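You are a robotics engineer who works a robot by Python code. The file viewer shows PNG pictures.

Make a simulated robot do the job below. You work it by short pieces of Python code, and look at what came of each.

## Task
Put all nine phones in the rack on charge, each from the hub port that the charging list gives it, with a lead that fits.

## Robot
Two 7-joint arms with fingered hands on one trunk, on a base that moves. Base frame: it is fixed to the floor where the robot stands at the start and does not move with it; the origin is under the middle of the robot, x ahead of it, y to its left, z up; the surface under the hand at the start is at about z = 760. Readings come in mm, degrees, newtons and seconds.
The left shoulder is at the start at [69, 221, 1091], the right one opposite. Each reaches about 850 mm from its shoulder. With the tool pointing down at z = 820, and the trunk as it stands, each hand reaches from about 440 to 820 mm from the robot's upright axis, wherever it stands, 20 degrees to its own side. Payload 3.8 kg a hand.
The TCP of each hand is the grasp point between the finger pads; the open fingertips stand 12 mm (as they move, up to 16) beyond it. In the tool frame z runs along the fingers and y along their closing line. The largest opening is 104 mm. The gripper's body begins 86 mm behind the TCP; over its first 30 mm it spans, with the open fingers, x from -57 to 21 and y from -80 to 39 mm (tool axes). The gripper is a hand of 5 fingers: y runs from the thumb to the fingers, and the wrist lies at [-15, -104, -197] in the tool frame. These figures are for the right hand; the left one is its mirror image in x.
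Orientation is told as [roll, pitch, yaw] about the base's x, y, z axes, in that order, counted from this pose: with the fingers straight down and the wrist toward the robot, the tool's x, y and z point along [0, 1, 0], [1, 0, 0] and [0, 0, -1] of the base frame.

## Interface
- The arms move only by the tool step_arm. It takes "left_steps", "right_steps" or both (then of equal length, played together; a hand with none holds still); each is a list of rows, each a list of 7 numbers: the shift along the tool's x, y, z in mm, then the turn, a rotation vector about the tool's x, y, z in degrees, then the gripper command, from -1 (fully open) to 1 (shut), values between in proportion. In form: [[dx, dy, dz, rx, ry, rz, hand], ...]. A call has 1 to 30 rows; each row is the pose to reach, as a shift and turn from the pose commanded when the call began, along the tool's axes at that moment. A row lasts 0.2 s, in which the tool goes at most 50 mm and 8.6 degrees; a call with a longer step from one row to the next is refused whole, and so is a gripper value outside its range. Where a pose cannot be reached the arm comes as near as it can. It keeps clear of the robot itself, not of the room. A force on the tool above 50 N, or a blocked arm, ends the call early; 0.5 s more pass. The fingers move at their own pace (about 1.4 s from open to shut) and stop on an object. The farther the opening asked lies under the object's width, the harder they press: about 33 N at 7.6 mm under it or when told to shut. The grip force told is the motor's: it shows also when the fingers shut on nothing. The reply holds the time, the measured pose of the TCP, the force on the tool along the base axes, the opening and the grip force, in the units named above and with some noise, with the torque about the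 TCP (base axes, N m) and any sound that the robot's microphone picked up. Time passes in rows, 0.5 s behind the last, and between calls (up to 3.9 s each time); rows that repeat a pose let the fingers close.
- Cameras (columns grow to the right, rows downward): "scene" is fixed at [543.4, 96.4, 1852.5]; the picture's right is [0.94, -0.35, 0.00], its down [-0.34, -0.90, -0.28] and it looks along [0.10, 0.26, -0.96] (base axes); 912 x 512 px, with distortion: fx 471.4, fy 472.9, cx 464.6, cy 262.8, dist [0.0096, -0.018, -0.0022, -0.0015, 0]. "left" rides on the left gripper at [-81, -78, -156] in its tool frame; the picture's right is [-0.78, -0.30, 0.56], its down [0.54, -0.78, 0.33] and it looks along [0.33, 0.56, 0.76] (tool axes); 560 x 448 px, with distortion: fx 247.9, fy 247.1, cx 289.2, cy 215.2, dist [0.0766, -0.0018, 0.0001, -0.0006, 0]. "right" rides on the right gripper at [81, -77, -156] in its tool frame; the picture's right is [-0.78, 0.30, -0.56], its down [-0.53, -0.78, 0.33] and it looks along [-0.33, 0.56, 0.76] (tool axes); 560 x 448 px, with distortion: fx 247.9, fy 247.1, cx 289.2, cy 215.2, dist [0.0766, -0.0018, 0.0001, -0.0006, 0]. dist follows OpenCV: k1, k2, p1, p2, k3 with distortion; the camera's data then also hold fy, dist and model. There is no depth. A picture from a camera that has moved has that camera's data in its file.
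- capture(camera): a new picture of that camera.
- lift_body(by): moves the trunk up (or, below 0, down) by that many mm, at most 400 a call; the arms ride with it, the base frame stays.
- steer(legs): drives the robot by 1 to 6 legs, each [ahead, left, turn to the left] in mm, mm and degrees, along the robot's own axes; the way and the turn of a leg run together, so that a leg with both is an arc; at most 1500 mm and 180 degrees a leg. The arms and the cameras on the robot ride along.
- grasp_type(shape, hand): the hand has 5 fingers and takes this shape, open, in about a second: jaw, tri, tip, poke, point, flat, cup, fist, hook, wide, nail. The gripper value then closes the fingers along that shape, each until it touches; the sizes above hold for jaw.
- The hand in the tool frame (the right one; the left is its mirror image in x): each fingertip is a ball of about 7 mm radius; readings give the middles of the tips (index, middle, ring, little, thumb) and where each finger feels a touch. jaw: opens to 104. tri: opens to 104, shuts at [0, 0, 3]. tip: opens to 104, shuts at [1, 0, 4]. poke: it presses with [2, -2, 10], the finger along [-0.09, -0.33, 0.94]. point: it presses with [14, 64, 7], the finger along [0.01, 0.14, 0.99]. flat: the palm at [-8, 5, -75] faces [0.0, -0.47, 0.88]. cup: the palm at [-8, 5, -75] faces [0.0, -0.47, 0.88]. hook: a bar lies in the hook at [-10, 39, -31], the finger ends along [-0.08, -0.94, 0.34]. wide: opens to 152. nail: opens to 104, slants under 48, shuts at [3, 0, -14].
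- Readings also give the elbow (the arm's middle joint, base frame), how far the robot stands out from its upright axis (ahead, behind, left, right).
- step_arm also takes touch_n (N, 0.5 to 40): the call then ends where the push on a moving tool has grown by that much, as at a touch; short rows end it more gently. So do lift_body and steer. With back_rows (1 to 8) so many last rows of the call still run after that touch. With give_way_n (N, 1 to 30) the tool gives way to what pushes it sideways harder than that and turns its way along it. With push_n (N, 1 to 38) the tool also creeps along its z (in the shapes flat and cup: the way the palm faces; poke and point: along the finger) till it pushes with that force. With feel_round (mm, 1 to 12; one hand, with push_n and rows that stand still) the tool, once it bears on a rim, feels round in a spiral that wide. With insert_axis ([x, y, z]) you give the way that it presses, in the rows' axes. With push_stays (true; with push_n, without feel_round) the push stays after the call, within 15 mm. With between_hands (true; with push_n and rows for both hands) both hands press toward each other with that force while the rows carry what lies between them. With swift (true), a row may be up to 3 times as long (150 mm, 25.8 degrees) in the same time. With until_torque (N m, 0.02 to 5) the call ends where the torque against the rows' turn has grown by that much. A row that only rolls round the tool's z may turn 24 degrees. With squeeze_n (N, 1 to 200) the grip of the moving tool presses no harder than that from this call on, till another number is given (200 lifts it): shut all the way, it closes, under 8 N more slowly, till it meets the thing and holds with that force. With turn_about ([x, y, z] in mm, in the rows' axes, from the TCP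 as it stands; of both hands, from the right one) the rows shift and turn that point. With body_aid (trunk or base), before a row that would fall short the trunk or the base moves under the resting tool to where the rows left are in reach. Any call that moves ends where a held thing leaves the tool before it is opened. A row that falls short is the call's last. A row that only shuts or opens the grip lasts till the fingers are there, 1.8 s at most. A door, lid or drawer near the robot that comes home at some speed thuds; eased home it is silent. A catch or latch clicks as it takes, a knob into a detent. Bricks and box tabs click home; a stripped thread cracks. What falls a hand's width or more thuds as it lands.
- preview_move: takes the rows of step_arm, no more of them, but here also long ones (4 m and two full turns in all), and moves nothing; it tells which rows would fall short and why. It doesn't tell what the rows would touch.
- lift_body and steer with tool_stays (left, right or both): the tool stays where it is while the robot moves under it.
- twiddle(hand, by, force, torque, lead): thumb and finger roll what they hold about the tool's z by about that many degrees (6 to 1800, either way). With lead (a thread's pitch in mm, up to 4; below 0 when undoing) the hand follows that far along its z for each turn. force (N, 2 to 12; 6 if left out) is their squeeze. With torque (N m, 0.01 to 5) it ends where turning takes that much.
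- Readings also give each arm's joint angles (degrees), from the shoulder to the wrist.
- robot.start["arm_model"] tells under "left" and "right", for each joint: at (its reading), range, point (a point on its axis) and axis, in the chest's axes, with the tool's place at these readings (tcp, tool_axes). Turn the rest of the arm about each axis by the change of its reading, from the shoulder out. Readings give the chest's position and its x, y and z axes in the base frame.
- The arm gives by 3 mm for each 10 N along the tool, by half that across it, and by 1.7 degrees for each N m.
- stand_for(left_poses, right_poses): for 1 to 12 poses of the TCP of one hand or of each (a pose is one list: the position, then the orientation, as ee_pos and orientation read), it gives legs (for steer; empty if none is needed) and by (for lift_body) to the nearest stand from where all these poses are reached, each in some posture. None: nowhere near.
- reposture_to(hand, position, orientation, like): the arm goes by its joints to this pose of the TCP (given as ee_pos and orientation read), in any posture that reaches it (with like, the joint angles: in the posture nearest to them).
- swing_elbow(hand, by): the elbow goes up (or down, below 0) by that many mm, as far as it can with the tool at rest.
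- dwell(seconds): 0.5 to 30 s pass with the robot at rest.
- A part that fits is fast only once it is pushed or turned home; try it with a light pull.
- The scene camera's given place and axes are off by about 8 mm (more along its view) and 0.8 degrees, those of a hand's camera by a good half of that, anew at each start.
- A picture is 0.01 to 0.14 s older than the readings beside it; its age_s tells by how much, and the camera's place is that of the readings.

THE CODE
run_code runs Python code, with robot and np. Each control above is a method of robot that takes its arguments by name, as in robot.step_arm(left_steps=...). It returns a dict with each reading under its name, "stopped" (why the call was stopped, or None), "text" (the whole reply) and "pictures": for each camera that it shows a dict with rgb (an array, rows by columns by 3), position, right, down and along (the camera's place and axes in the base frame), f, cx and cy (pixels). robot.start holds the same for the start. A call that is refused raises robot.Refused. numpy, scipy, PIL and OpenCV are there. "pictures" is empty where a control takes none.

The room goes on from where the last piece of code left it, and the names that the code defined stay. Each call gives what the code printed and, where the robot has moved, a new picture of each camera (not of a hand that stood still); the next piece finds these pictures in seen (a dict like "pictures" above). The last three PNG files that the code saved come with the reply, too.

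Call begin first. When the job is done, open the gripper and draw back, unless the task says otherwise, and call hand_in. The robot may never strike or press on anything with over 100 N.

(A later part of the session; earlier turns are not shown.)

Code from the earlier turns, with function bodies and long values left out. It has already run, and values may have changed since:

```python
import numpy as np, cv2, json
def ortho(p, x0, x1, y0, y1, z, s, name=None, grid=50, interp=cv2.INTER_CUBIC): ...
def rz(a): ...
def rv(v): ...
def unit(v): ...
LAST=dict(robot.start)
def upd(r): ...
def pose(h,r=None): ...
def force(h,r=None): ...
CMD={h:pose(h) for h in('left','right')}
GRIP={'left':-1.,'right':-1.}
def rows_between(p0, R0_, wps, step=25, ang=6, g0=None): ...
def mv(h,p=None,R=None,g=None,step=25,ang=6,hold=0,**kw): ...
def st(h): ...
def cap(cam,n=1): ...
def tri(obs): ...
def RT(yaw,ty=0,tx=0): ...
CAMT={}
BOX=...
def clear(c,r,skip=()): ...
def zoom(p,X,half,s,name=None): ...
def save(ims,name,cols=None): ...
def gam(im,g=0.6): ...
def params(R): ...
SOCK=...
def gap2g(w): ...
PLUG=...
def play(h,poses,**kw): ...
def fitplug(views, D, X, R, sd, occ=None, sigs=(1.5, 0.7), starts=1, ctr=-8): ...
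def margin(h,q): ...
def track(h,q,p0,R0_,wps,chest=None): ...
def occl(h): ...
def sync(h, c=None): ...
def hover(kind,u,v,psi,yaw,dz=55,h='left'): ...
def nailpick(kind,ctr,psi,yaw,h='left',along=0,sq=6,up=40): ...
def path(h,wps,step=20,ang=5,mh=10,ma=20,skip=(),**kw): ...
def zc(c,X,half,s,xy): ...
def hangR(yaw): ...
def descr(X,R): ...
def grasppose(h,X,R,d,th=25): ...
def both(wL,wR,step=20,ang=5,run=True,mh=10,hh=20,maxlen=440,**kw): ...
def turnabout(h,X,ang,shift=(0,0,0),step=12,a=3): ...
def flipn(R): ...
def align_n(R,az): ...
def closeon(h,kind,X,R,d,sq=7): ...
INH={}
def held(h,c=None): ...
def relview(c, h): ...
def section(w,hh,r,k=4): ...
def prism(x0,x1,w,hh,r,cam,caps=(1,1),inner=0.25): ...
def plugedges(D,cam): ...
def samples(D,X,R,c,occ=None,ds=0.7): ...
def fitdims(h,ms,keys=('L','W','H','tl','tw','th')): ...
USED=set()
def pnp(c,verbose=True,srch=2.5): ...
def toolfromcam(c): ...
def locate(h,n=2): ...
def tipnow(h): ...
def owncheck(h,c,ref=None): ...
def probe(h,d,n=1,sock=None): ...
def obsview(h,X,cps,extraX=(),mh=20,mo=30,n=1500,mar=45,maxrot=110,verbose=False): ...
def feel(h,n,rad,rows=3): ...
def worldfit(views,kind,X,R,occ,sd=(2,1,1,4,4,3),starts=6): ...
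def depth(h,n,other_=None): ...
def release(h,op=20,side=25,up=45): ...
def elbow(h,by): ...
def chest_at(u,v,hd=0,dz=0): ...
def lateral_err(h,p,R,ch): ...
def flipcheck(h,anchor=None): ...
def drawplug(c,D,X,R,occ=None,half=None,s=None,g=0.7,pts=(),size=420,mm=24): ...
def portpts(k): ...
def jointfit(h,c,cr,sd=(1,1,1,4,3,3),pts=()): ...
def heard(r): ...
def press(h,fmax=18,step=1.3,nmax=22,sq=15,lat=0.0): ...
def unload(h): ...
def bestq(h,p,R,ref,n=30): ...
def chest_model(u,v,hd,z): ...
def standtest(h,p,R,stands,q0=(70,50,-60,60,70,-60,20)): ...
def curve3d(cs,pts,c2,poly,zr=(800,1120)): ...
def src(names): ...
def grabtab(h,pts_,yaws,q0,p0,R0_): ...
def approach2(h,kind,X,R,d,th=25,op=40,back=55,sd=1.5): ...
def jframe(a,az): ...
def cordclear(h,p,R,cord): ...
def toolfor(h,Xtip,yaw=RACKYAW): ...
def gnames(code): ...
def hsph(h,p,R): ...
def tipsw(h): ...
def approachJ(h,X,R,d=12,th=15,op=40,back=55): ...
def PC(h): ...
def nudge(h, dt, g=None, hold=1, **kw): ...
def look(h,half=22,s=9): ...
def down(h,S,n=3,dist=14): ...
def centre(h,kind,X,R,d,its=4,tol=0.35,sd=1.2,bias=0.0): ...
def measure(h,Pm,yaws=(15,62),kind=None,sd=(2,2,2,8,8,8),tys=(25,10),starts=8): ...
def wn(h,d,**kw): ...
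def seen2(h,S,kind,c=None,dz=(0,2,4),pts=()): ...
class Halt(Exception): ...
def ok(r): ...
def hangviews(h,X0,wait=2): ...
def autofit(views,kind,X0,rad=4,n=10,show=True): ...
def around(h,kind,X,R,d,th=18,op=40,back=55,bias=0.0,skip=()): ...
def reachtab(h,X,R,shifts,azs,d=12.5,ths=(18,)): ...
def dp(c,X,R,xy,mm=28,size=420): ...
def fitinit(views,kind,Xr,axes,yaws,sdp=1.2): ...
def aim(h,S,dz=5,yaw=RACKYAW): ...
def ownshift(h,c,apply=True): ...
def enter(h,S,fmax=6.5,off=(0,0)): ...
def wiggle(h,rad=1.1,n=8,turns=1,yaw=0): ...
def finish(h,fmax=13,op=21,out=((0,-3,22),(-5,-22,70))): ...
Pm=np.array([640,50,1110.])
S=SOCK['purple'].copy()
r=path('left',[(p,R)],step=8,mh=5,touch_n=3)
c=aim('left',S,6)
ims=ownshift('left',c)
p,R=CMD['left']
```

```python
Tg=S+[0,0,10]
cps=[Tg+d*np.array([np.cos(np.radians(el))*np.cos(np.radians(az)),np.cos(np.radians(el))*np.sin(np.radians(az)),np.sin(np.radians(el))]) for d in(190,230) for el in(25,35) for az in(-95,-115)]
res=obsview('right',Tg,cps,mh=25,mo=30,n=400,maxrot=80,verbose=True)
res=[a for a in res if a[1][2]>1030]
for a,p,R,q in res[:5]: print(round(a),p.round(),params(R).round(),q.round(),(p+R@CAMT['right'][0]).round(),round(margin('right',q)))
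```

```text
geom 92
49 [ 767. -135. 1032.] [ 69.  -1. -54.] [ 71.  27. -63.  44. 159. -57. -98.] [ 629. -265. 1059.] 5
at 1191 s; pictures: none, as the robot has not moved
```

```python
e,c=enter('left',S,off=(-0.3,0.3)); save(ownshift('left',c),'a.png')
```

```text
pnp ['yellow', 'pink'] [-0.42  0.6  -0.06  0.03  0.02 -0.  ] rms 0.04
at [0.48 0.64 2.98]
pnp: too few ['yellow']
[(976.9, 0.1), (976.4, 0.4), (974.6, 0.8), (974.2, 1.3), (972.7, 1.9), (972.0, 2.2), (971.7, 4.2), (970.5, 5.4), (970.0, 6.1), (971.4, 6.5), (970.4, 5.8), (969.4, 9.5)] F [ 0.44 -1.43  9.5 ] tip-sock [-0.9  -0.74 -5.22]
own view: ref [-0.   -0.01  0.04  0.74  0.   -0.45] now [ 0.   -0.21 -0.26 -1.79  0.   -0.29]
at 1199 s; pictures: scene, left, a.png
```

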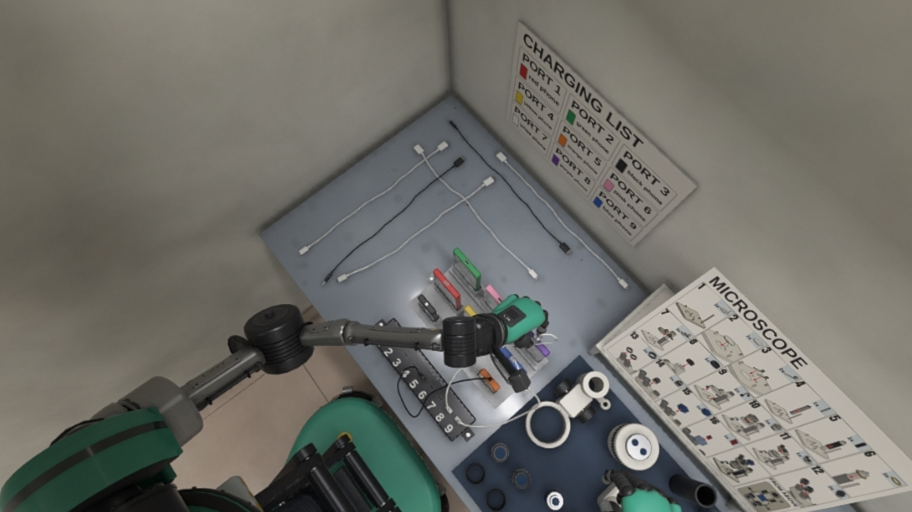

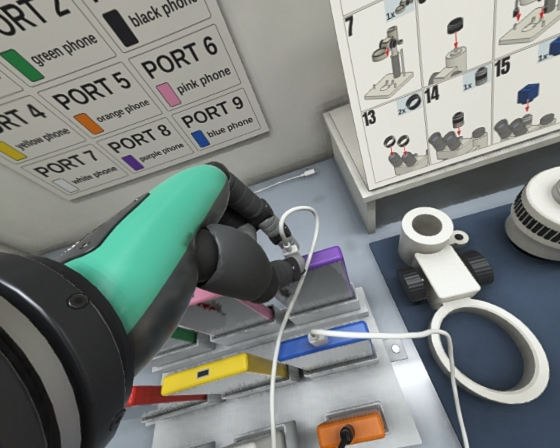

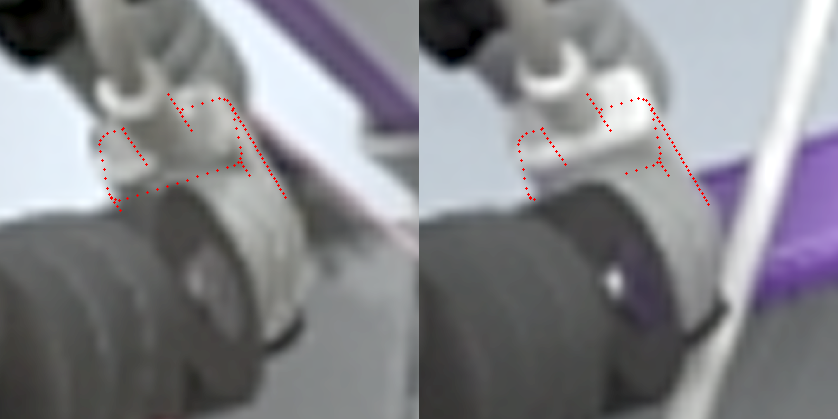

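```python
snap=press('left',fmax=14,sq=15,nmax=10,step=1.5); c=locate('left'); print('tip-sock',tipnow('left')-S); save(ownshift('left',c),'a.png')
```

```text
[(969.3, 9.4), (969.1, 10.6), (966.7, 11.6), (964.6, 8.9, 'heard: snap')] F [0.16 0.15 8.9 ] tips [-0.5, 5.6, 3.7] [-1.1, -9.2, 1.7] None
pnp: too few ['yellow']
tip-sock [ -1.49  -0.38 -10.03]
own view: ref [-0.   -0.01  0.04  0.72  0.   -0.46] now [-0.    0.35  0.24 -0.2   0.   -1.59]
at 1202 s; pictures: scene, left, a.png
```

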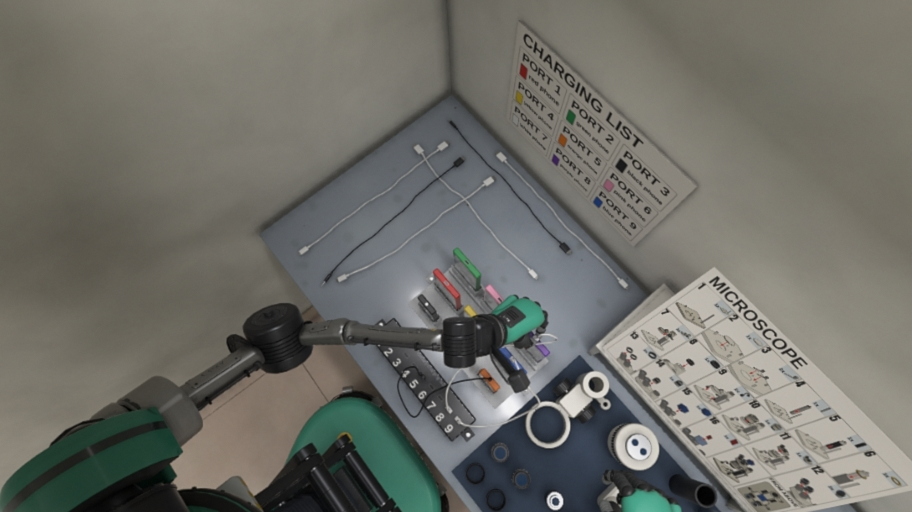

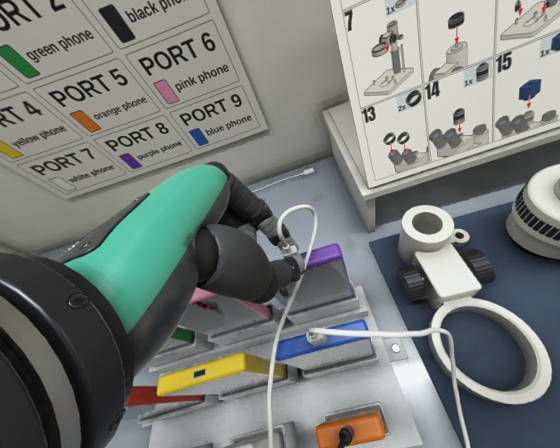

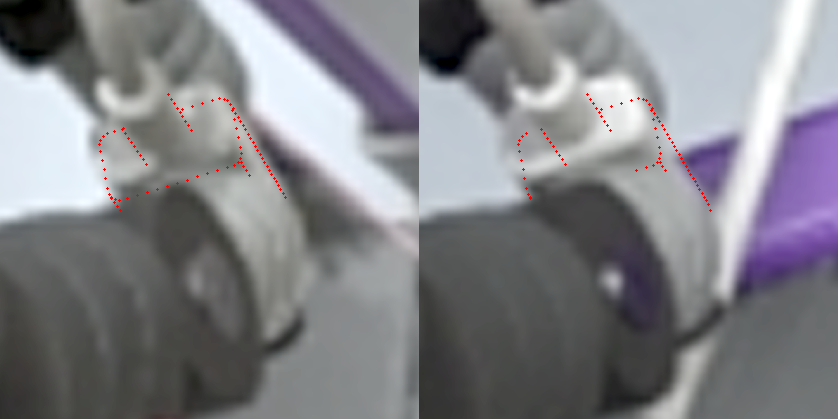

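```python
ok(finish('left',fmax=12,out=((0,-8,8),(0,-45,35)))); USED.add('purple'); BOX['ppurple']=([712,-83,930],[722,-69,981])
c=locate('left',3); X1,R1,s_=worldfit([c],'C',S+[0,0,0.5],hangR(0.3),occl('left'),sd=(2,0.3,0.3,2,2,2)); print(X1-S,s_)
i0=drawplug(c,PLUG['C'],X1,R1,None,pts=[S])
ok(path('left',[((640,140,1080),RT(-10,-20)),((560,250,1030),RT(-30,-15))],step=25))
cs=cap('scene',3); cr=cap('right',2); cl=cap('left',2); ctrD=np.array([580,-50,900.])
save([i0,gam(zoom(cs,ctrD,80,5),0.7)],'a.png')
```

```text
last push [ 0.12  0.91 14.5 ]
F [ 0.09 -0.03 -2.4 ]
retreat None [-0.21  0.61  0.6 ]
pnp ['red', 'yellow'] [-0.53 -0.08 -0.65  0.02 -0.03  0.02] rms 0.06
[-0.76 -0.39 -3.28] 0.6954619296484224
at 1214 s; pictures: scene, left, a.png
```

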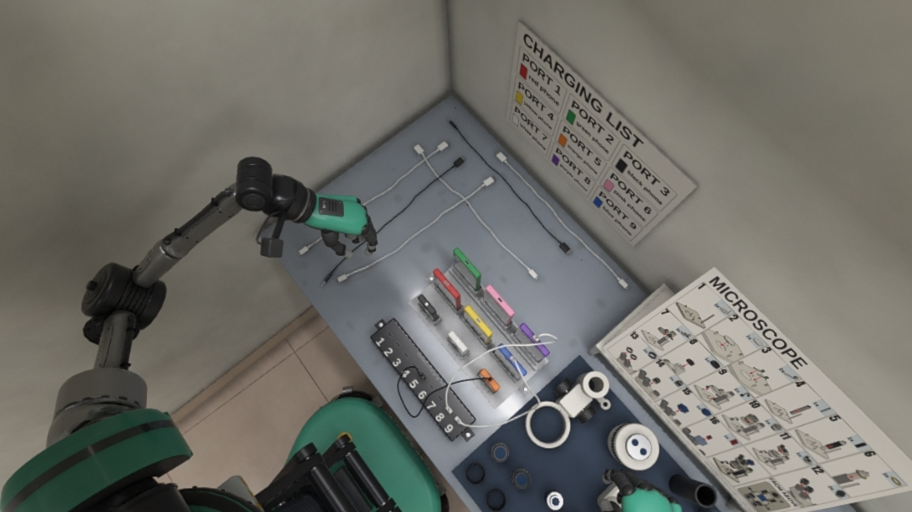

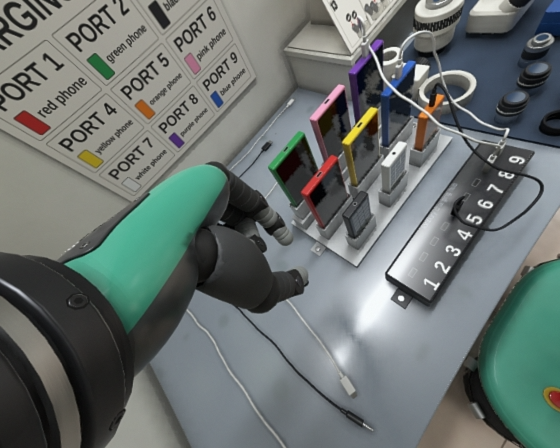

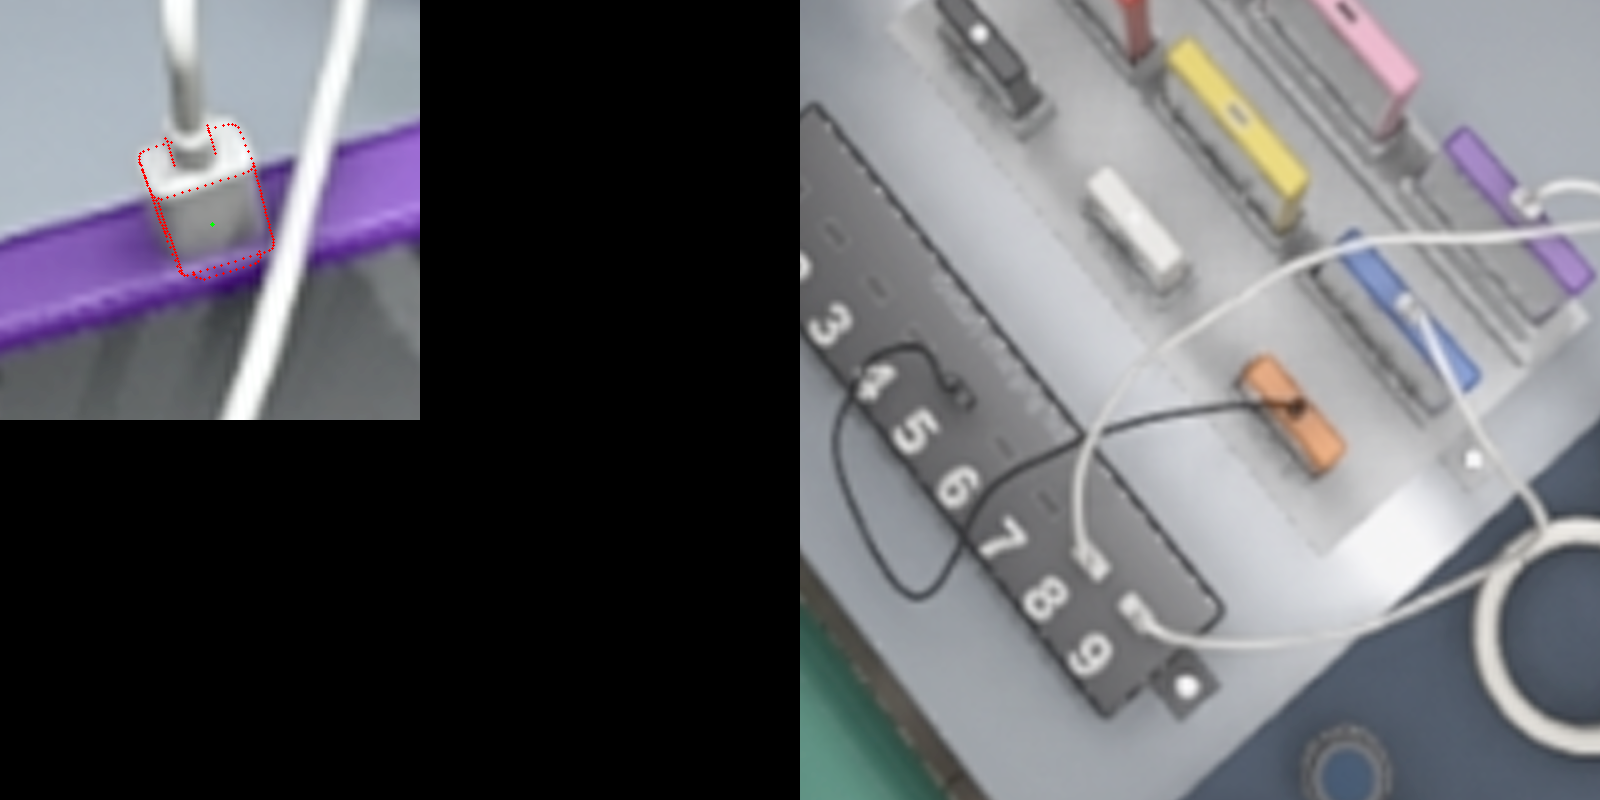

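```python
save([gam(zoom(cl,ctrD,110,4),0.7),gam(zoom(cr,ctrD,110,4),0.7)],'a.png')
```

```text
at 1214 s; pictures: a.png
```

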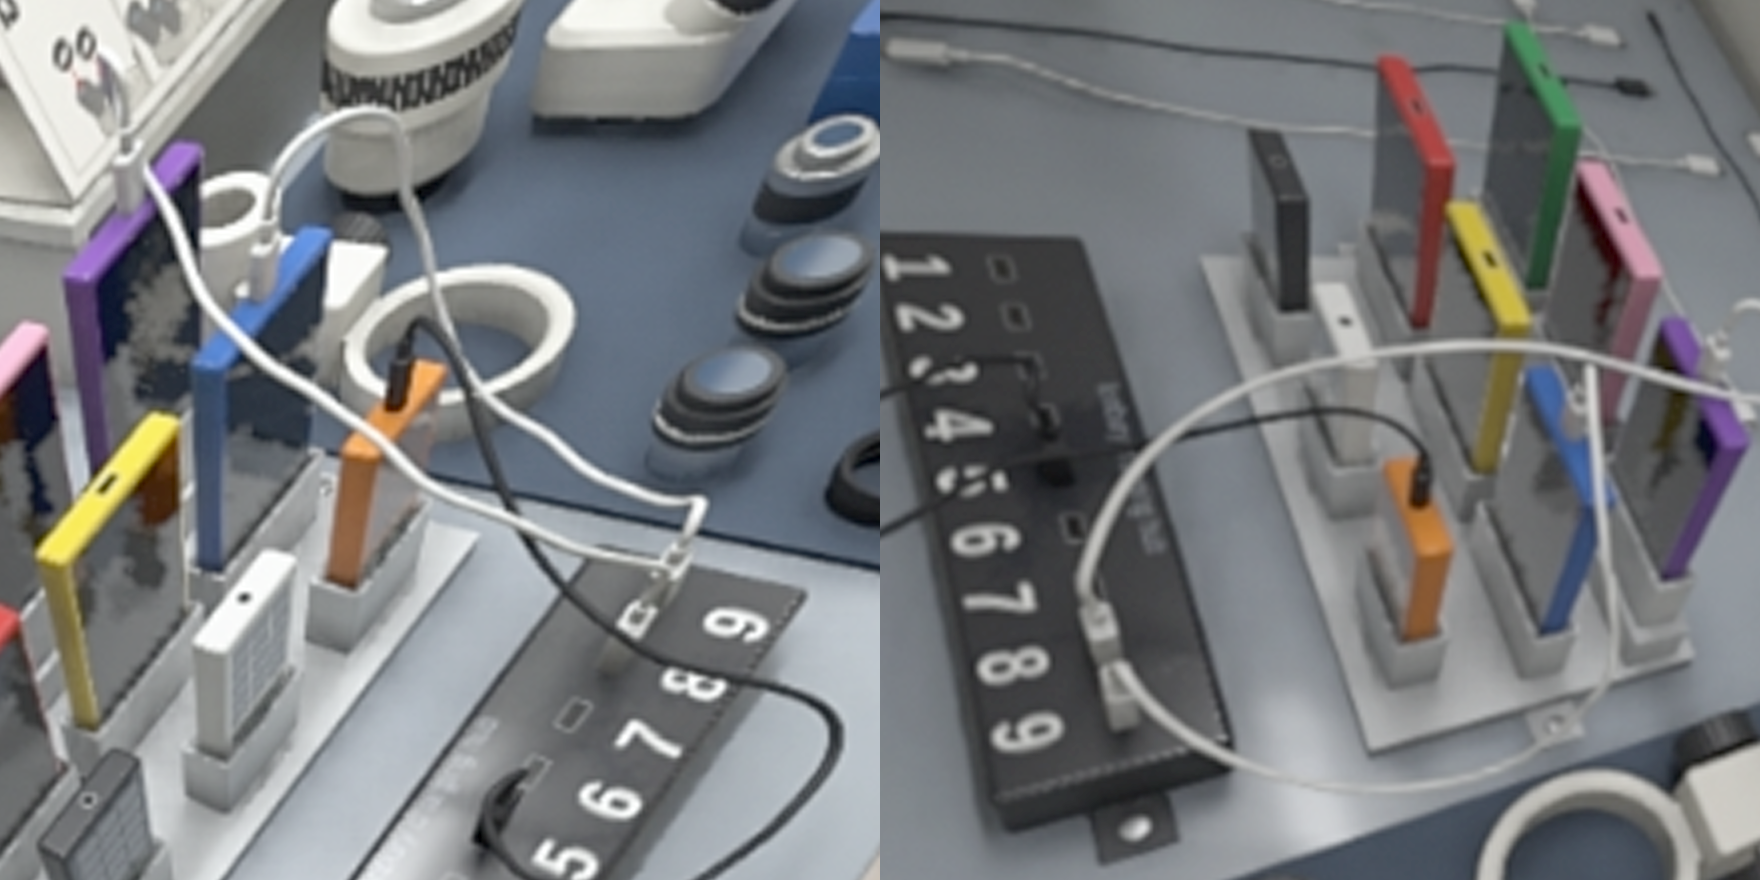

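```python
def c3(cs,c2,ctr,a,b,h1=80,s1=5,h2=110,s2=4,zr=(770,1080)):
    return curve3d(cs,[zc(cs,ctr,h1,s1,xy) for xy in a],c2,[zc(c2,ctr,h2,s2,xy) for xy in b],zr=zr).round()
print(c3(cs,cl,ctrD,[(278,500),(285,450),(310,400),(360,350),(440,300),(520,255),(620,236),(720,235)],[(660,575),(600,555),(520,525),(450,490),(380,435),(320,400),(250,350),(200,295),(175,230),(140,165),(115,100)]))
print(c3(cs,cl,ctrD,[(430,405),(360,413),(285,435),(220,468),(180,505),(160,560),(120,597),(70,545),(37,450)],[(420,322),(455,370),(490,465),(530,545),(590,615),(660,660),(760,682),(815,700),(840,745),(815,795),(760,845),(700,880)]))
```

```text
[[518. -47. 868.   0.]
 [533. -35. 884.   1.]
 [553. -27. 900.   1.]
 [580. -26. 914.   0.]
 [615. -32. 924.   1.]
 [649. -39. 936.   0.]
 [682. -59. 944.   0.]
 [711. -83. 948.   0.]]
[[587. -60. 922.   0.]
 [565. -44. 908.   0.]
 [537. -30. 882.   1.]
 [508. -22. 866.   0.]
 [486. -23. 856.   1.]
 [466. -34. 846.   0.]
 [443. -34. 832.   0.]
 [439.  -3. 818.   0.]
 [460.  25. 918.   0.]]
at 1214 s; pictures: none, as the robot has not moved
```

```python
def sweep(h,a,b,R,n=3,up=70,back=25,step=8):
    a=np.array(a,float);b=np.array(b,float); mv(h,g=gap2g(5),hold=1)
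    ok(path(h,[(a+[0,0,130],R)],step=25)); r=path(h,[(a,R)],step=12,touch_n=4,mh=4); ok(r)
    r=path(h,[(b,R)],step=step,touch_n=n,mh=4); print(r and r['stopped'],pose(h)[0],force(h)); upd(robot.dwell(seconds=2))
    p=CMD[h][0]; d=unit(a-b); r=path(h,[(p+d*back+[0,0,5],R),(p+d*(back+15)+[0,0,up],R)],step=8,touch_n=4,mh=2); print(r and r['stopped'])
sweep('left',(520,8,850),(520,-108,850),RT(0,-10))
ok(path('left',[((520,60,1010),RT(-10,-20))],step=20))
cs=cap('scene',3); cl=cap('left',2); save([gam(zoom(cs,ctrD,80,5),0.7)],'a.png')
```

```text
stopped in row 14 (left hand): the force on the tool changed by as much as was asked; the commanded pose now lies on the row's line, as far along as the tool got [521.77 -89.21 852.1 ] [1.02 1.65 0.1 ]
None
at 1239 s; pictures: scene, left, a.png
```

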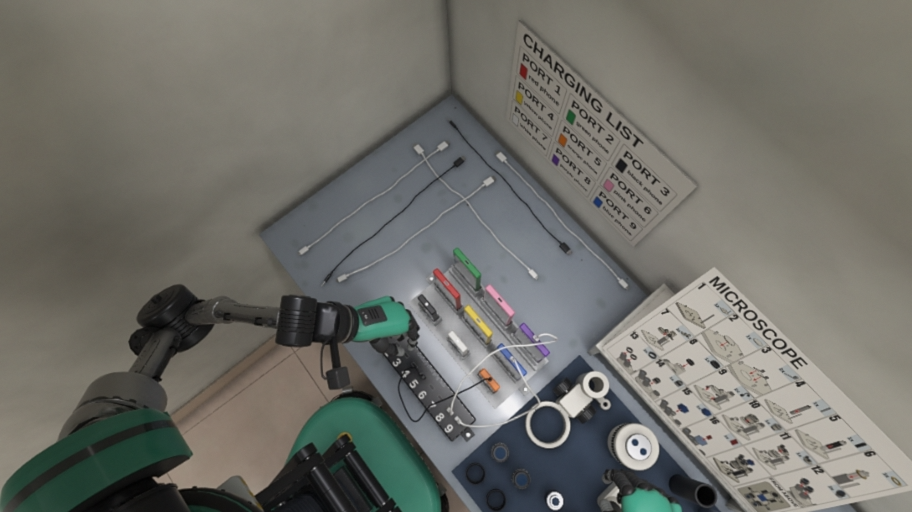

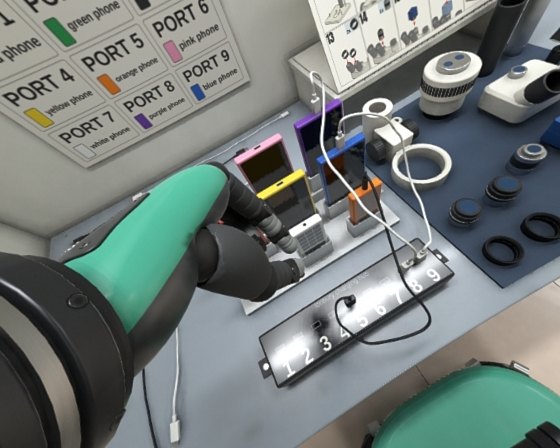

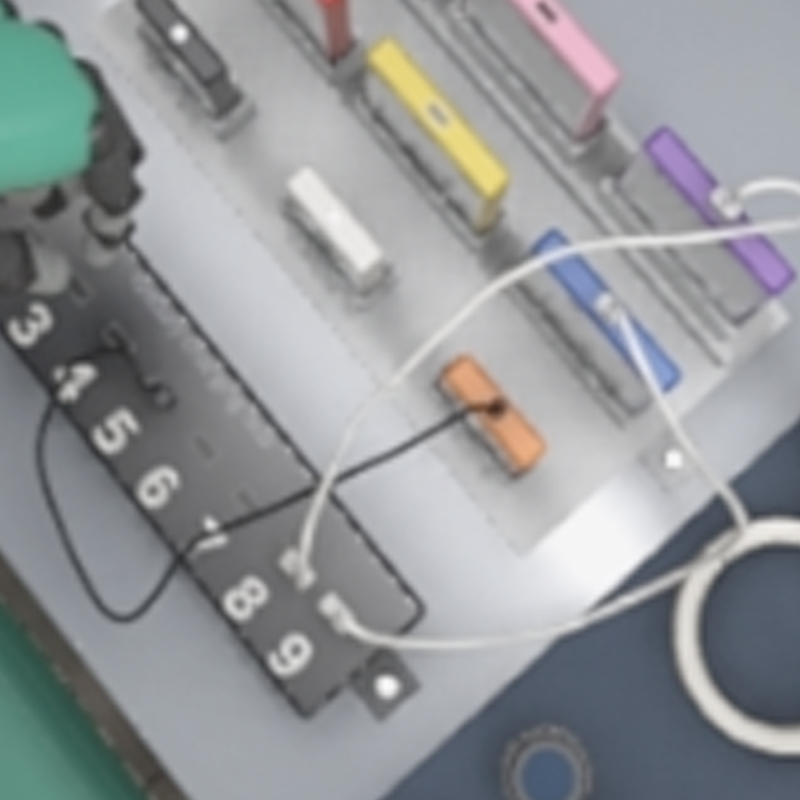

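```python
ok(path('left',[((500,300,960),RT(-50,0))],step=25))
upd(robot.grasp_type(shape='nail',hand='left')); GRIP['left']=-1; mv('left',g=gap2g(18),hold=2)
o=hover('J',472,351,197,-85)
c=cap('left',2); ortho(c,440,530,300,400,763,7,'b.png',grid=10)
```

```text
plug centre [471.78 351.53 763.3 ] psi -162.5 score 1.17
left p [475.48 351.38 800.7 ] F [0.07 0.19 0.5 ] gap 18.4 gf 0.1 tips [-3.3, 16.7, -14.3] [-2.9, -17.5, -14.3] q [5, 55, 0, 84, 93, -87, -92] elb [ 158.  405. 1035.]
at 1247 s; pictures: scene, left, a.png, b.png
```

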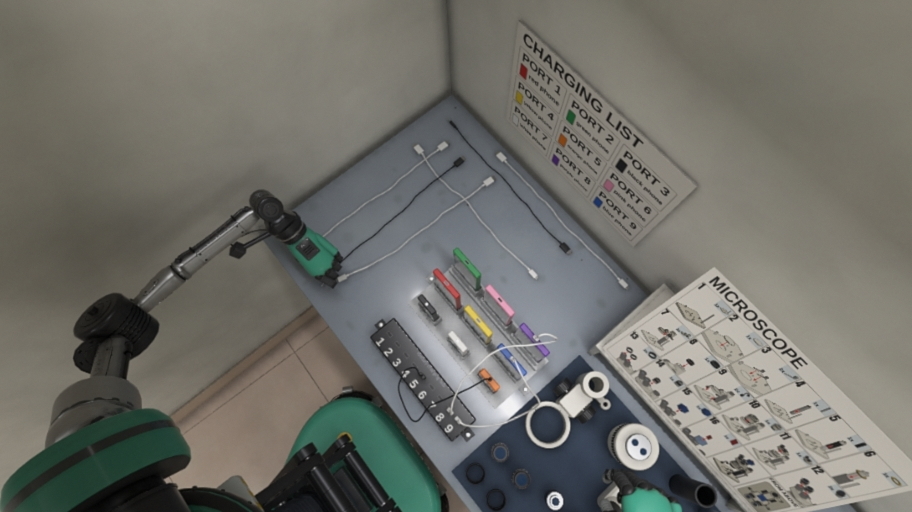

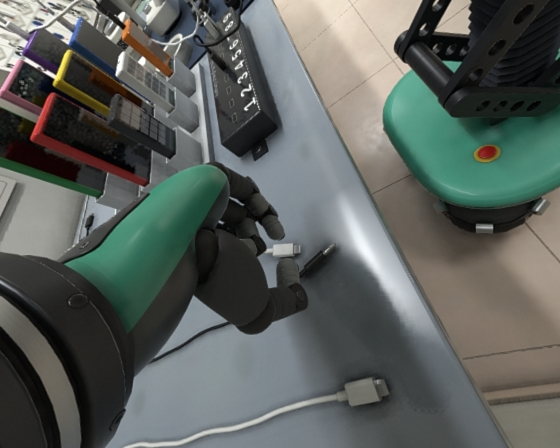

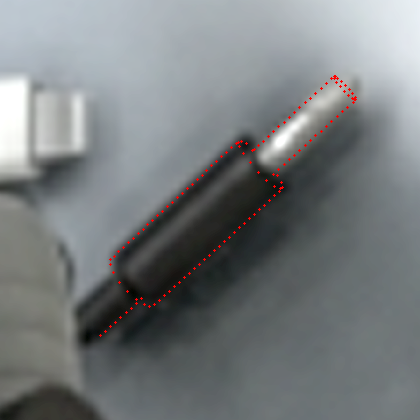

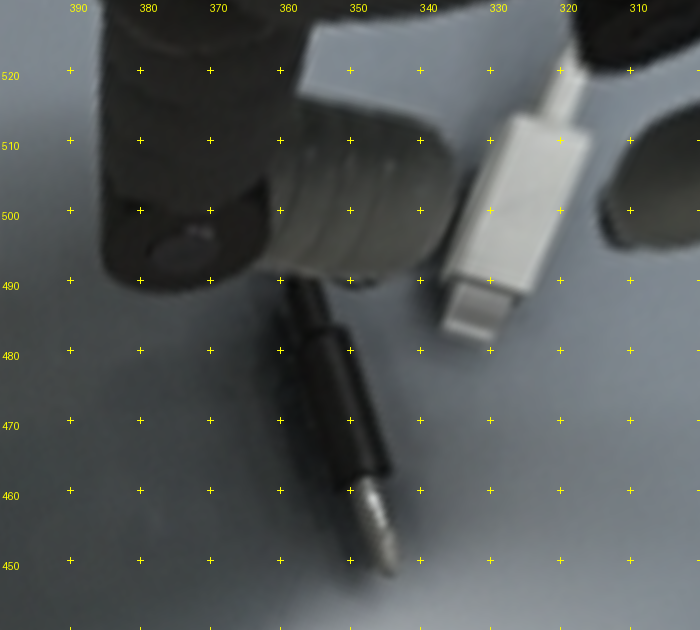

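```python
r=nailpick('J',o[0],o[1],-87,along=1.5)
if LAST['left_finger_gap']<1.5: raise Halt('empty?')
w=[((480,355,870),RT(-87)),((580,360,1020),RT(-80,5)),((670,365,1140),RT(-70,12)),((680,350,1220),RT(-68,12,-8)),((600,290,1310),RT(-60,-5,-15)),((520,220,1345),RT(-45,-20,-15)),((450,100,1350),RT(-35,-28,-15))]
print(track('left',LAST['left_joint angles'],*CMD['left'],w)[:4])
```

```text
touch z 752.7999999999998 gap 3.9
left p [471.93 348.3  791.2 ] F [ 0.77 -1.12  0.6 ] gap 2.8 gf 6.6 tips [-3.7, 6.5, -14.0] [-2.2, -11.1, -14.7] q [6, 55, -1, 83, 92, -87, -94] elb [ 158.  401. 1031.]
(array([ 82.65,  51.51, -13.97, 113.12, 103.69, -96.78,  43.17]), 5.015328107753632, (50.2, 'lwall', 11), 0.05086353576232087)
at 1255 s; pictures: scene, left, a.png
```

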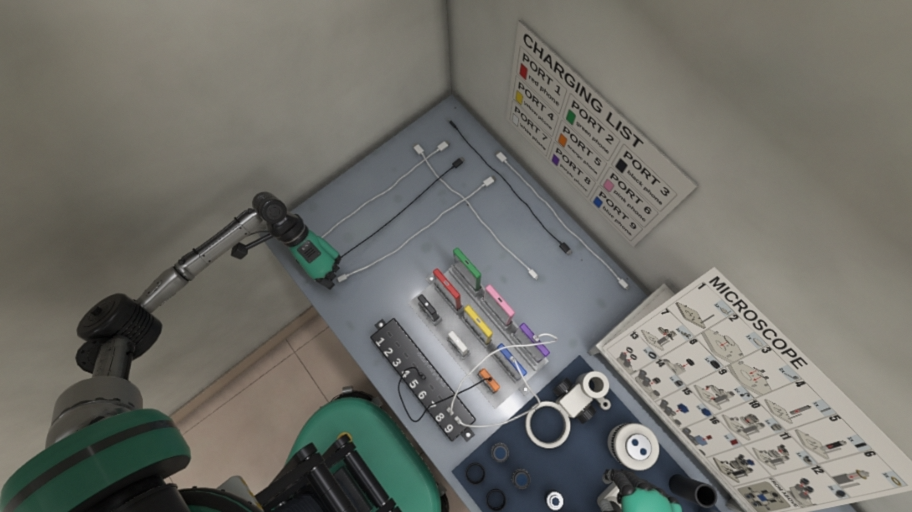

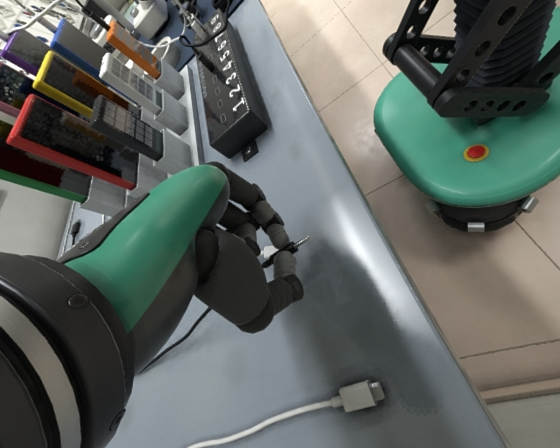

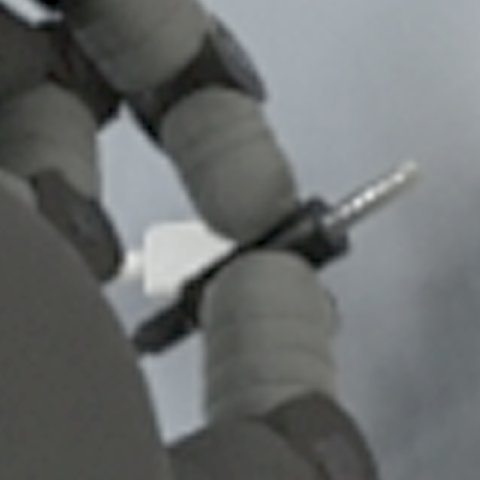

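```python
ok(path('left',w,step=14))
ok(path('right',[((520,-170,1140),RT(25,15)),((490,-10,1080),RT(20,20))],step=25))
upd(robot.dwell(seconds=4)); st('left'); cs=cap('scene',2); cr=cap('right',2)
```

```text
left p [ 451.49  100.17 1350.4 ] F [-0.48 -0.46 -0.7 ] gap 1.7 gf 6.1 tips [-3.7, 7.6, -13.9] [-2.7, -11.2, -14.6] q [88, 60, -24, 113, 110, -89, 41] elb [ 285.  412. 1211.]
at 1278 s; pictures: scene, right, left
```

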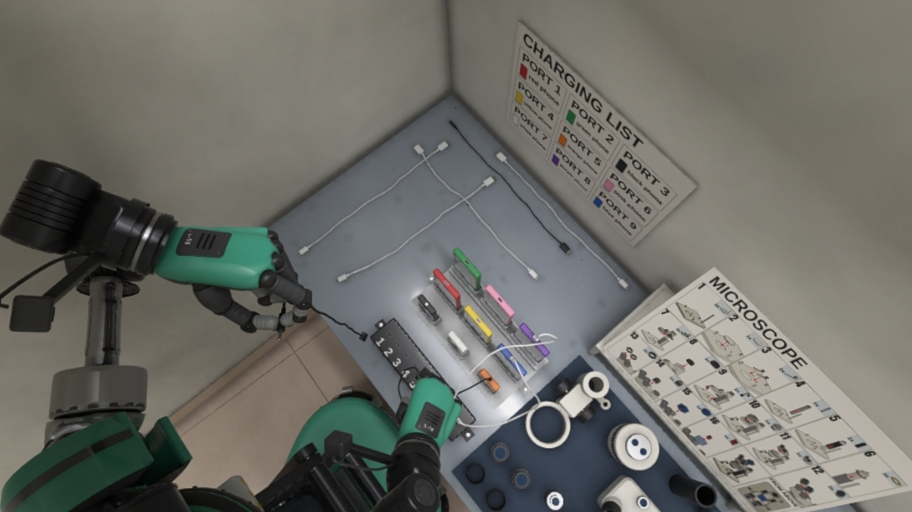

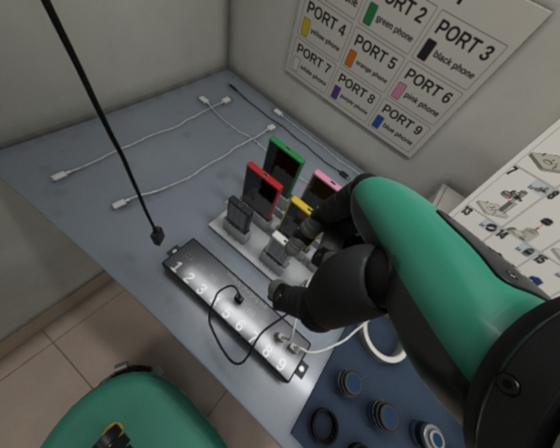

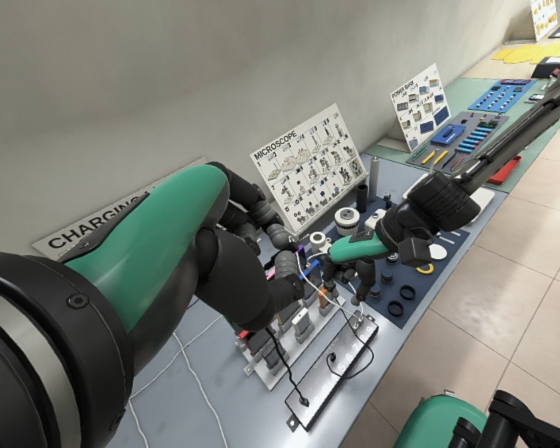

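```python
X0,e=tri([(cr,(158,236)),(cs,(363,336))]); print(X0,e)
def viewsR(X0):
    ok(path('right',[(X0+[10,-70,45],RT(20,25))],step=20,ang=6)); upd(robot.dwell(seconds=2)); a=cap('right',2)
    ok(path('right',[(X0+[50,-60,35],RT(55,15,-10)),(X0+[70,-20,20],RT(88,10,-20))],step=20,ang=6)); b=cap('right',2); return a,b
v1,v2=viewsR(X0); XA,RA=autofit([v1,v2],'B',X0,n=8)
```

```text
[469.37 141.25 936.65] [0.8, 0.5]
[(519, 'yaw -57.4'), (519, 'yaw -57.5'), (519, 'yaw -57.5')] 1.33
front [468.1 138.9 928.3] axis [-0.    0.01 -1.  ] yaw -57.6
at 1285 s; pictures: scene, right, a.png
```

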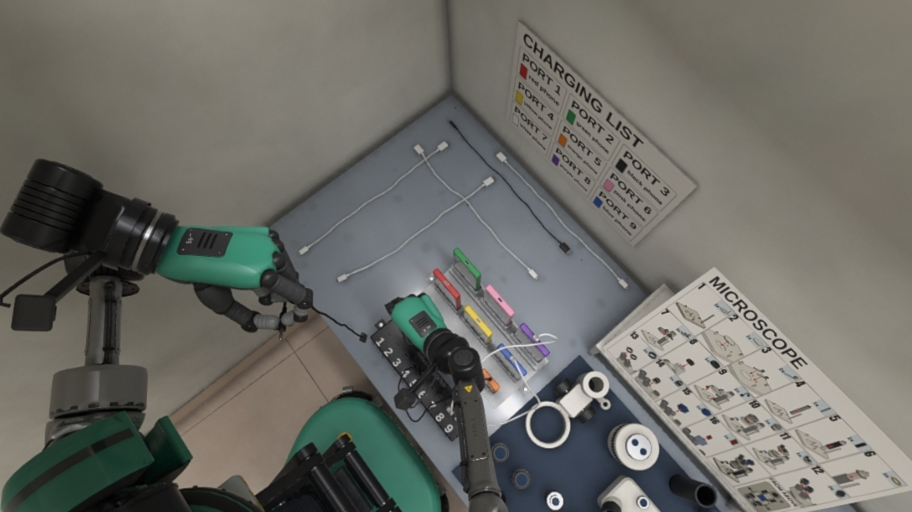

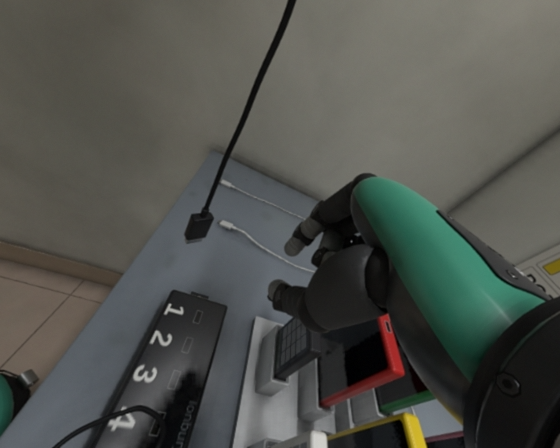

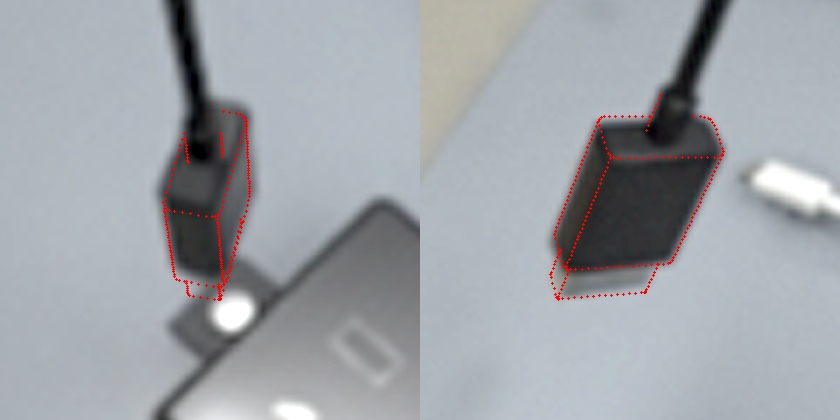

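```python
def around(h,kind,X,R,d,th=18,op=40,back=55,bias=0.0,skip=(),mis=0):
    D=PLUG[kind]; Rh=rv(R[:,0]*-mis)@R; pg,Rg=grasppose(h,X,Rh,d,th); sg=-1 if h=='right' else 1
    print('grasp',pg,params(Rg)); mv(h,g=gap2g(op))
    ok(path(h,[(pg+sg*Rh[:,1]*back+[0,0,8],Rg)],ma=15,skip=skip))
    ok(path(h,[(pg,Rg)],step=8,ma=15,skip=skip))
    c2=cap(h,2); oc=occl(h); sync(h,c2)
    X2,R2,x,s_=fitplug([c2],D,X,R,[0.3,2,1.5,0 if kind=='J' else 4,0 if kind=='J' else 1,0 if kind=='J' else 1.5],oc,(2.5,1.2,0.7),starts=3); print('in',x,round(s_,2))
    i0=drawplug(c2,D,X2,R2,oc,pts=tipsw(h))
    if s_<0.5 or np.abs(x[1:3]).max()>6: save([i0],'a.png'); raise Halt('poor fit')
    mv(h,g=gap2g(D['H']+18+abs(mis)/5),hold=3)
    ims=centre(h,kind,X2,R2,d,bias=bias,tol=0.35 if kind=='J' else 0.7); st(h); save([i0,ims[-1]],'a.png'); return [i0,ims[-1]]
RA=align_n(RA,122); ims=around('right','B',XA,RA,16,mis=-25)
nudge('right',[0,0,0],g=1,hold=8,squeeze_n=6); m=relview(cap('right',3),'right'); X,R,k=INH['right']; Rn=rv(R[:,0]*25)@R
X1,R1,x,s_=fitplug([m],PLUG['B'],X,Rn,[0.2,1.5,1.5,10,2,3],m['occ'],(1.5,0.7),starts=5,ctr=-16); print(x,s_,R1[:,2]); st('right')
save(ims+[drawplug(m,PLUG['B'],X1,R1,m['occ'],mm=18,pts=[PC('right')+[0,8,0],PC('right')-[0,8,0]])],'a.png')
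```

```text
grasp [469.12 139.12 947.48] [97.73 18.08 -0.93]
in [ -0.03  -1.41   0.69 -31.83   1.2    0.42] 0.84
off [0.87 2.07 0.95] score 1.47
off [-0.05  0.37  0.13] score 1.46
right p [469.28 140.64 948.1 ] F [-0.28  0.42 -0.1 ] gap 32.1 gf 0.0 tips [-0.2, 22.0, 4.0] [0.3, -23.0, 3.2] q [107, -6, -121, 68, -19, 49, 128] elb [ 408. -221. 1252.]
[ -0.01   0.11   0.2  -11.4   -1.68   1.28] 1.2365003733912334 [0.73 0.64 0.23]
right p [469.78 140.57 948.3 ] F [ 0.51  0.24 -0.2 ] gap 12.9 gf 3.0 tips [1.2, 11.3, 4.3] [0.3, -13.9, 3.1] q [107, -6, -121, 68, -19, 49, 128] elb [ 408. -221. 1252.]
at 1297 s; pictures: scene, right, a.png
```

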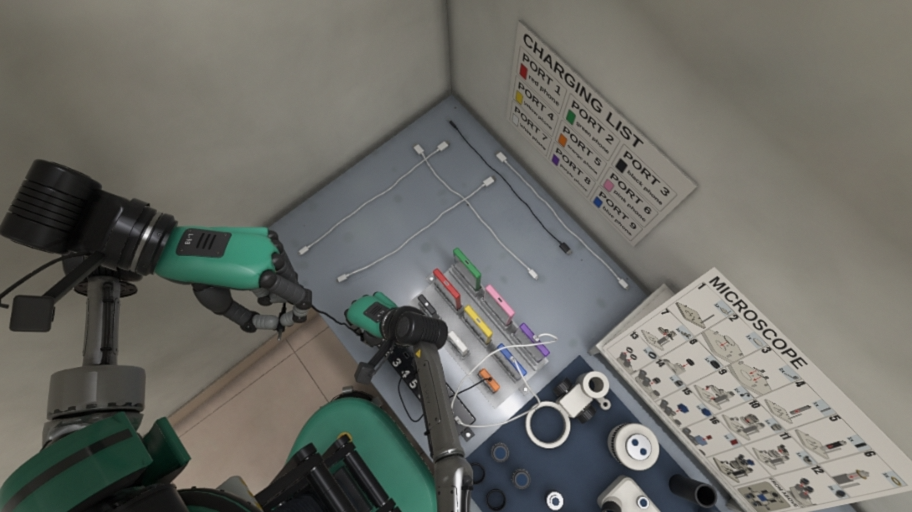

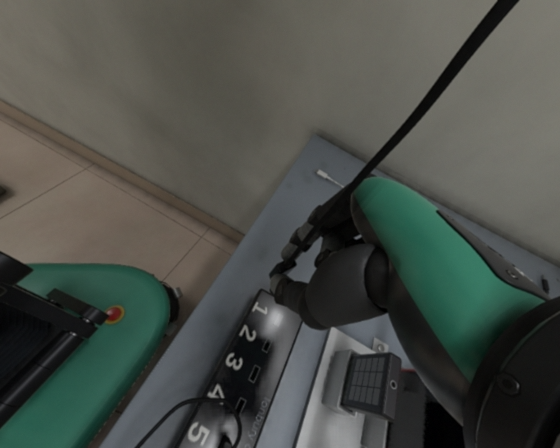

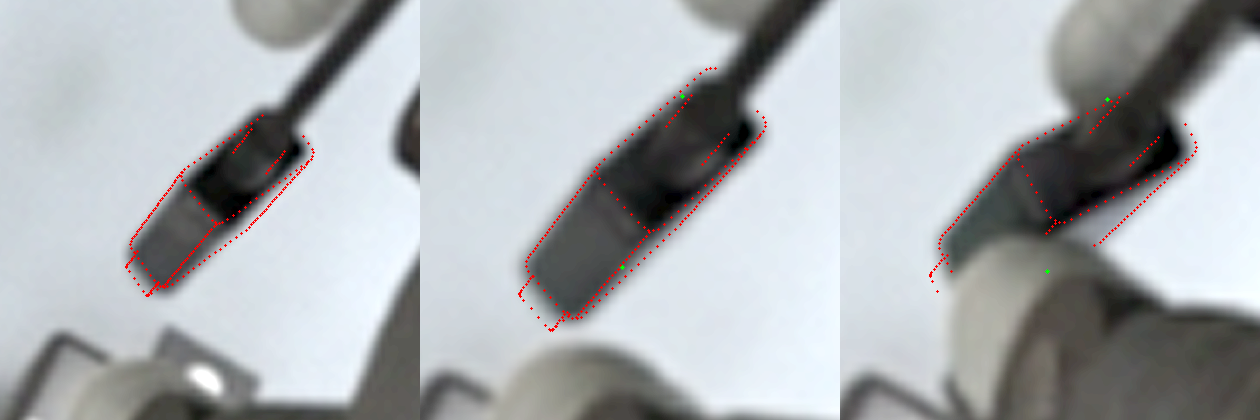

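```python
nudge('right',[0,0,0],g=1,hold=10,squeeze_n=7); st('right'); m=relview(cap('right',3),'right'); o=[]
for a in(0,20,40,50):
    Rn=rv(R1[:,0]*a)@R1; X2,R2,x,s_=fitplug([m],PLUG['B'],X1,Rn,[0.2,2,1.5,8,2,3],m['occ'],(1.5,0.7),starts=3,ctr=-16); o.append((s_,X2,R2)); print(a,round(s_,2),R2[:,2],(PC('right')-X2)@R2)
o.sort(key=lambda a:-a[0])
save([drawplug(m,PLUG['B'],o[0][1],o[0][2],m['occ'],mm=18,pts=[PC('right')+[0,8,0],PC('right')-[0,8,0]])],'a.png')
```

```text
right p [469.78 140.57 948.3 ] F [-0.15  0.48  0.3 ] gap 12.9 gf 3.2 tips [1.2, 11.3, 4.3] [0.3, -13.9, 3.1] q [107, -6, -121, 68, -19, 49, 128] elb [ 408. -221. 1252.]
0 1.25 [0.76 0.61 0.21] [-16.04   0.55  -0.36]
20 1.2 [0.72 0.66 0.22] [-16.03   0.39  -0.18]
40 0.8 [0.09 0.99 0.08] [-16.18   0.61  -0.05]
50 0.81 [-0.13  0.99  0.06] [-15.98   0.88  -0.8 ]
at 1300 s; pictures: scene, a.png
```

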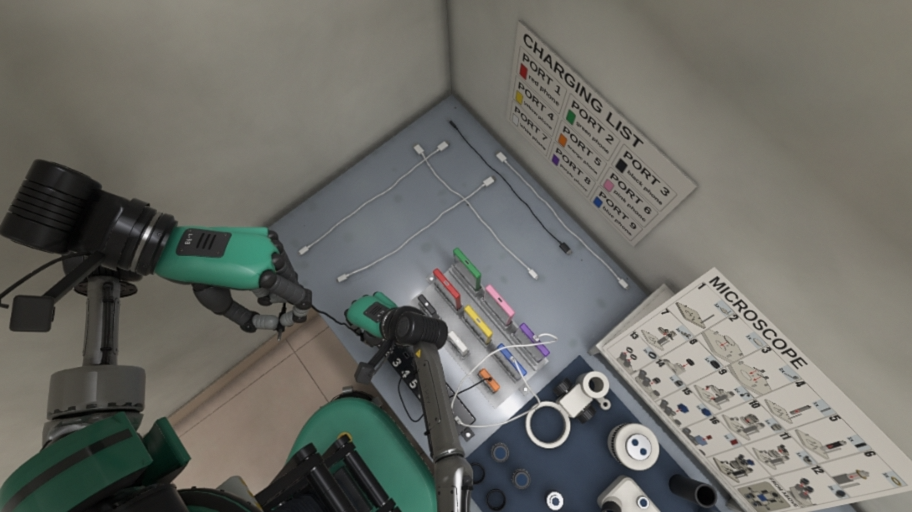

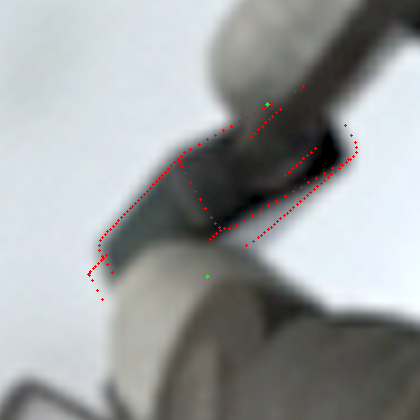

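```python
p,R=CMD['right']; Xw,Rw=p+R@o[0][1],R@o[0][2]; ax=Xw-Rw[:,0]*16; print(descr(Xw,Rw))
ok(turnabout('right',ax,-90,step=12,a=5)); st('right')
mv('right',g=gap2g(36),hold=5); upd(robot.dwell(seconds=2))
Xw,Rw=ax+rz(-90)@(Xw-ax),rz(-90)@Rw
c=cap('right',2); oc=occl('right'); res=[]
for a in(-50,-25,0,25,50):
    X2,R2,x,s_=fitplug([c],PLUG['B'],Xw,rz(a)@Rw,[0.3,2,2,10,2,2],oc,(2.5,1.5,0.7),starts=2,ctr=-16); res.append((s_,X2,R2))
res.sort(key=lambda a:-a[0]); s_,XA,RA=res[0]; print(s_,descr(XA,RA)); save([drawplug(c,PLUG['B'],XA,RA,oc)],'a.png')
```

```text
front [467.5 140.8 928.5] axis [-0.06 -0.01 -1.  ] yaw -30.4
right p [469.52 137.47 948.2 ] F [-0.3   0.64  0.2 ] gap 8.1 gf 3.4 tips [0.7, 9.2, 4.1] [0.1, -12.1, 2.6] q [145, -23, -132, 107, 64, -29, 151] elb [ 307. -145. 1389.]
1.100707194591125 front [466.1 143.6 928.6] axis [-0.01  0.02 -1.  ] yaw -36.8
at 1308 s; pictures: scene, right, a.png
```

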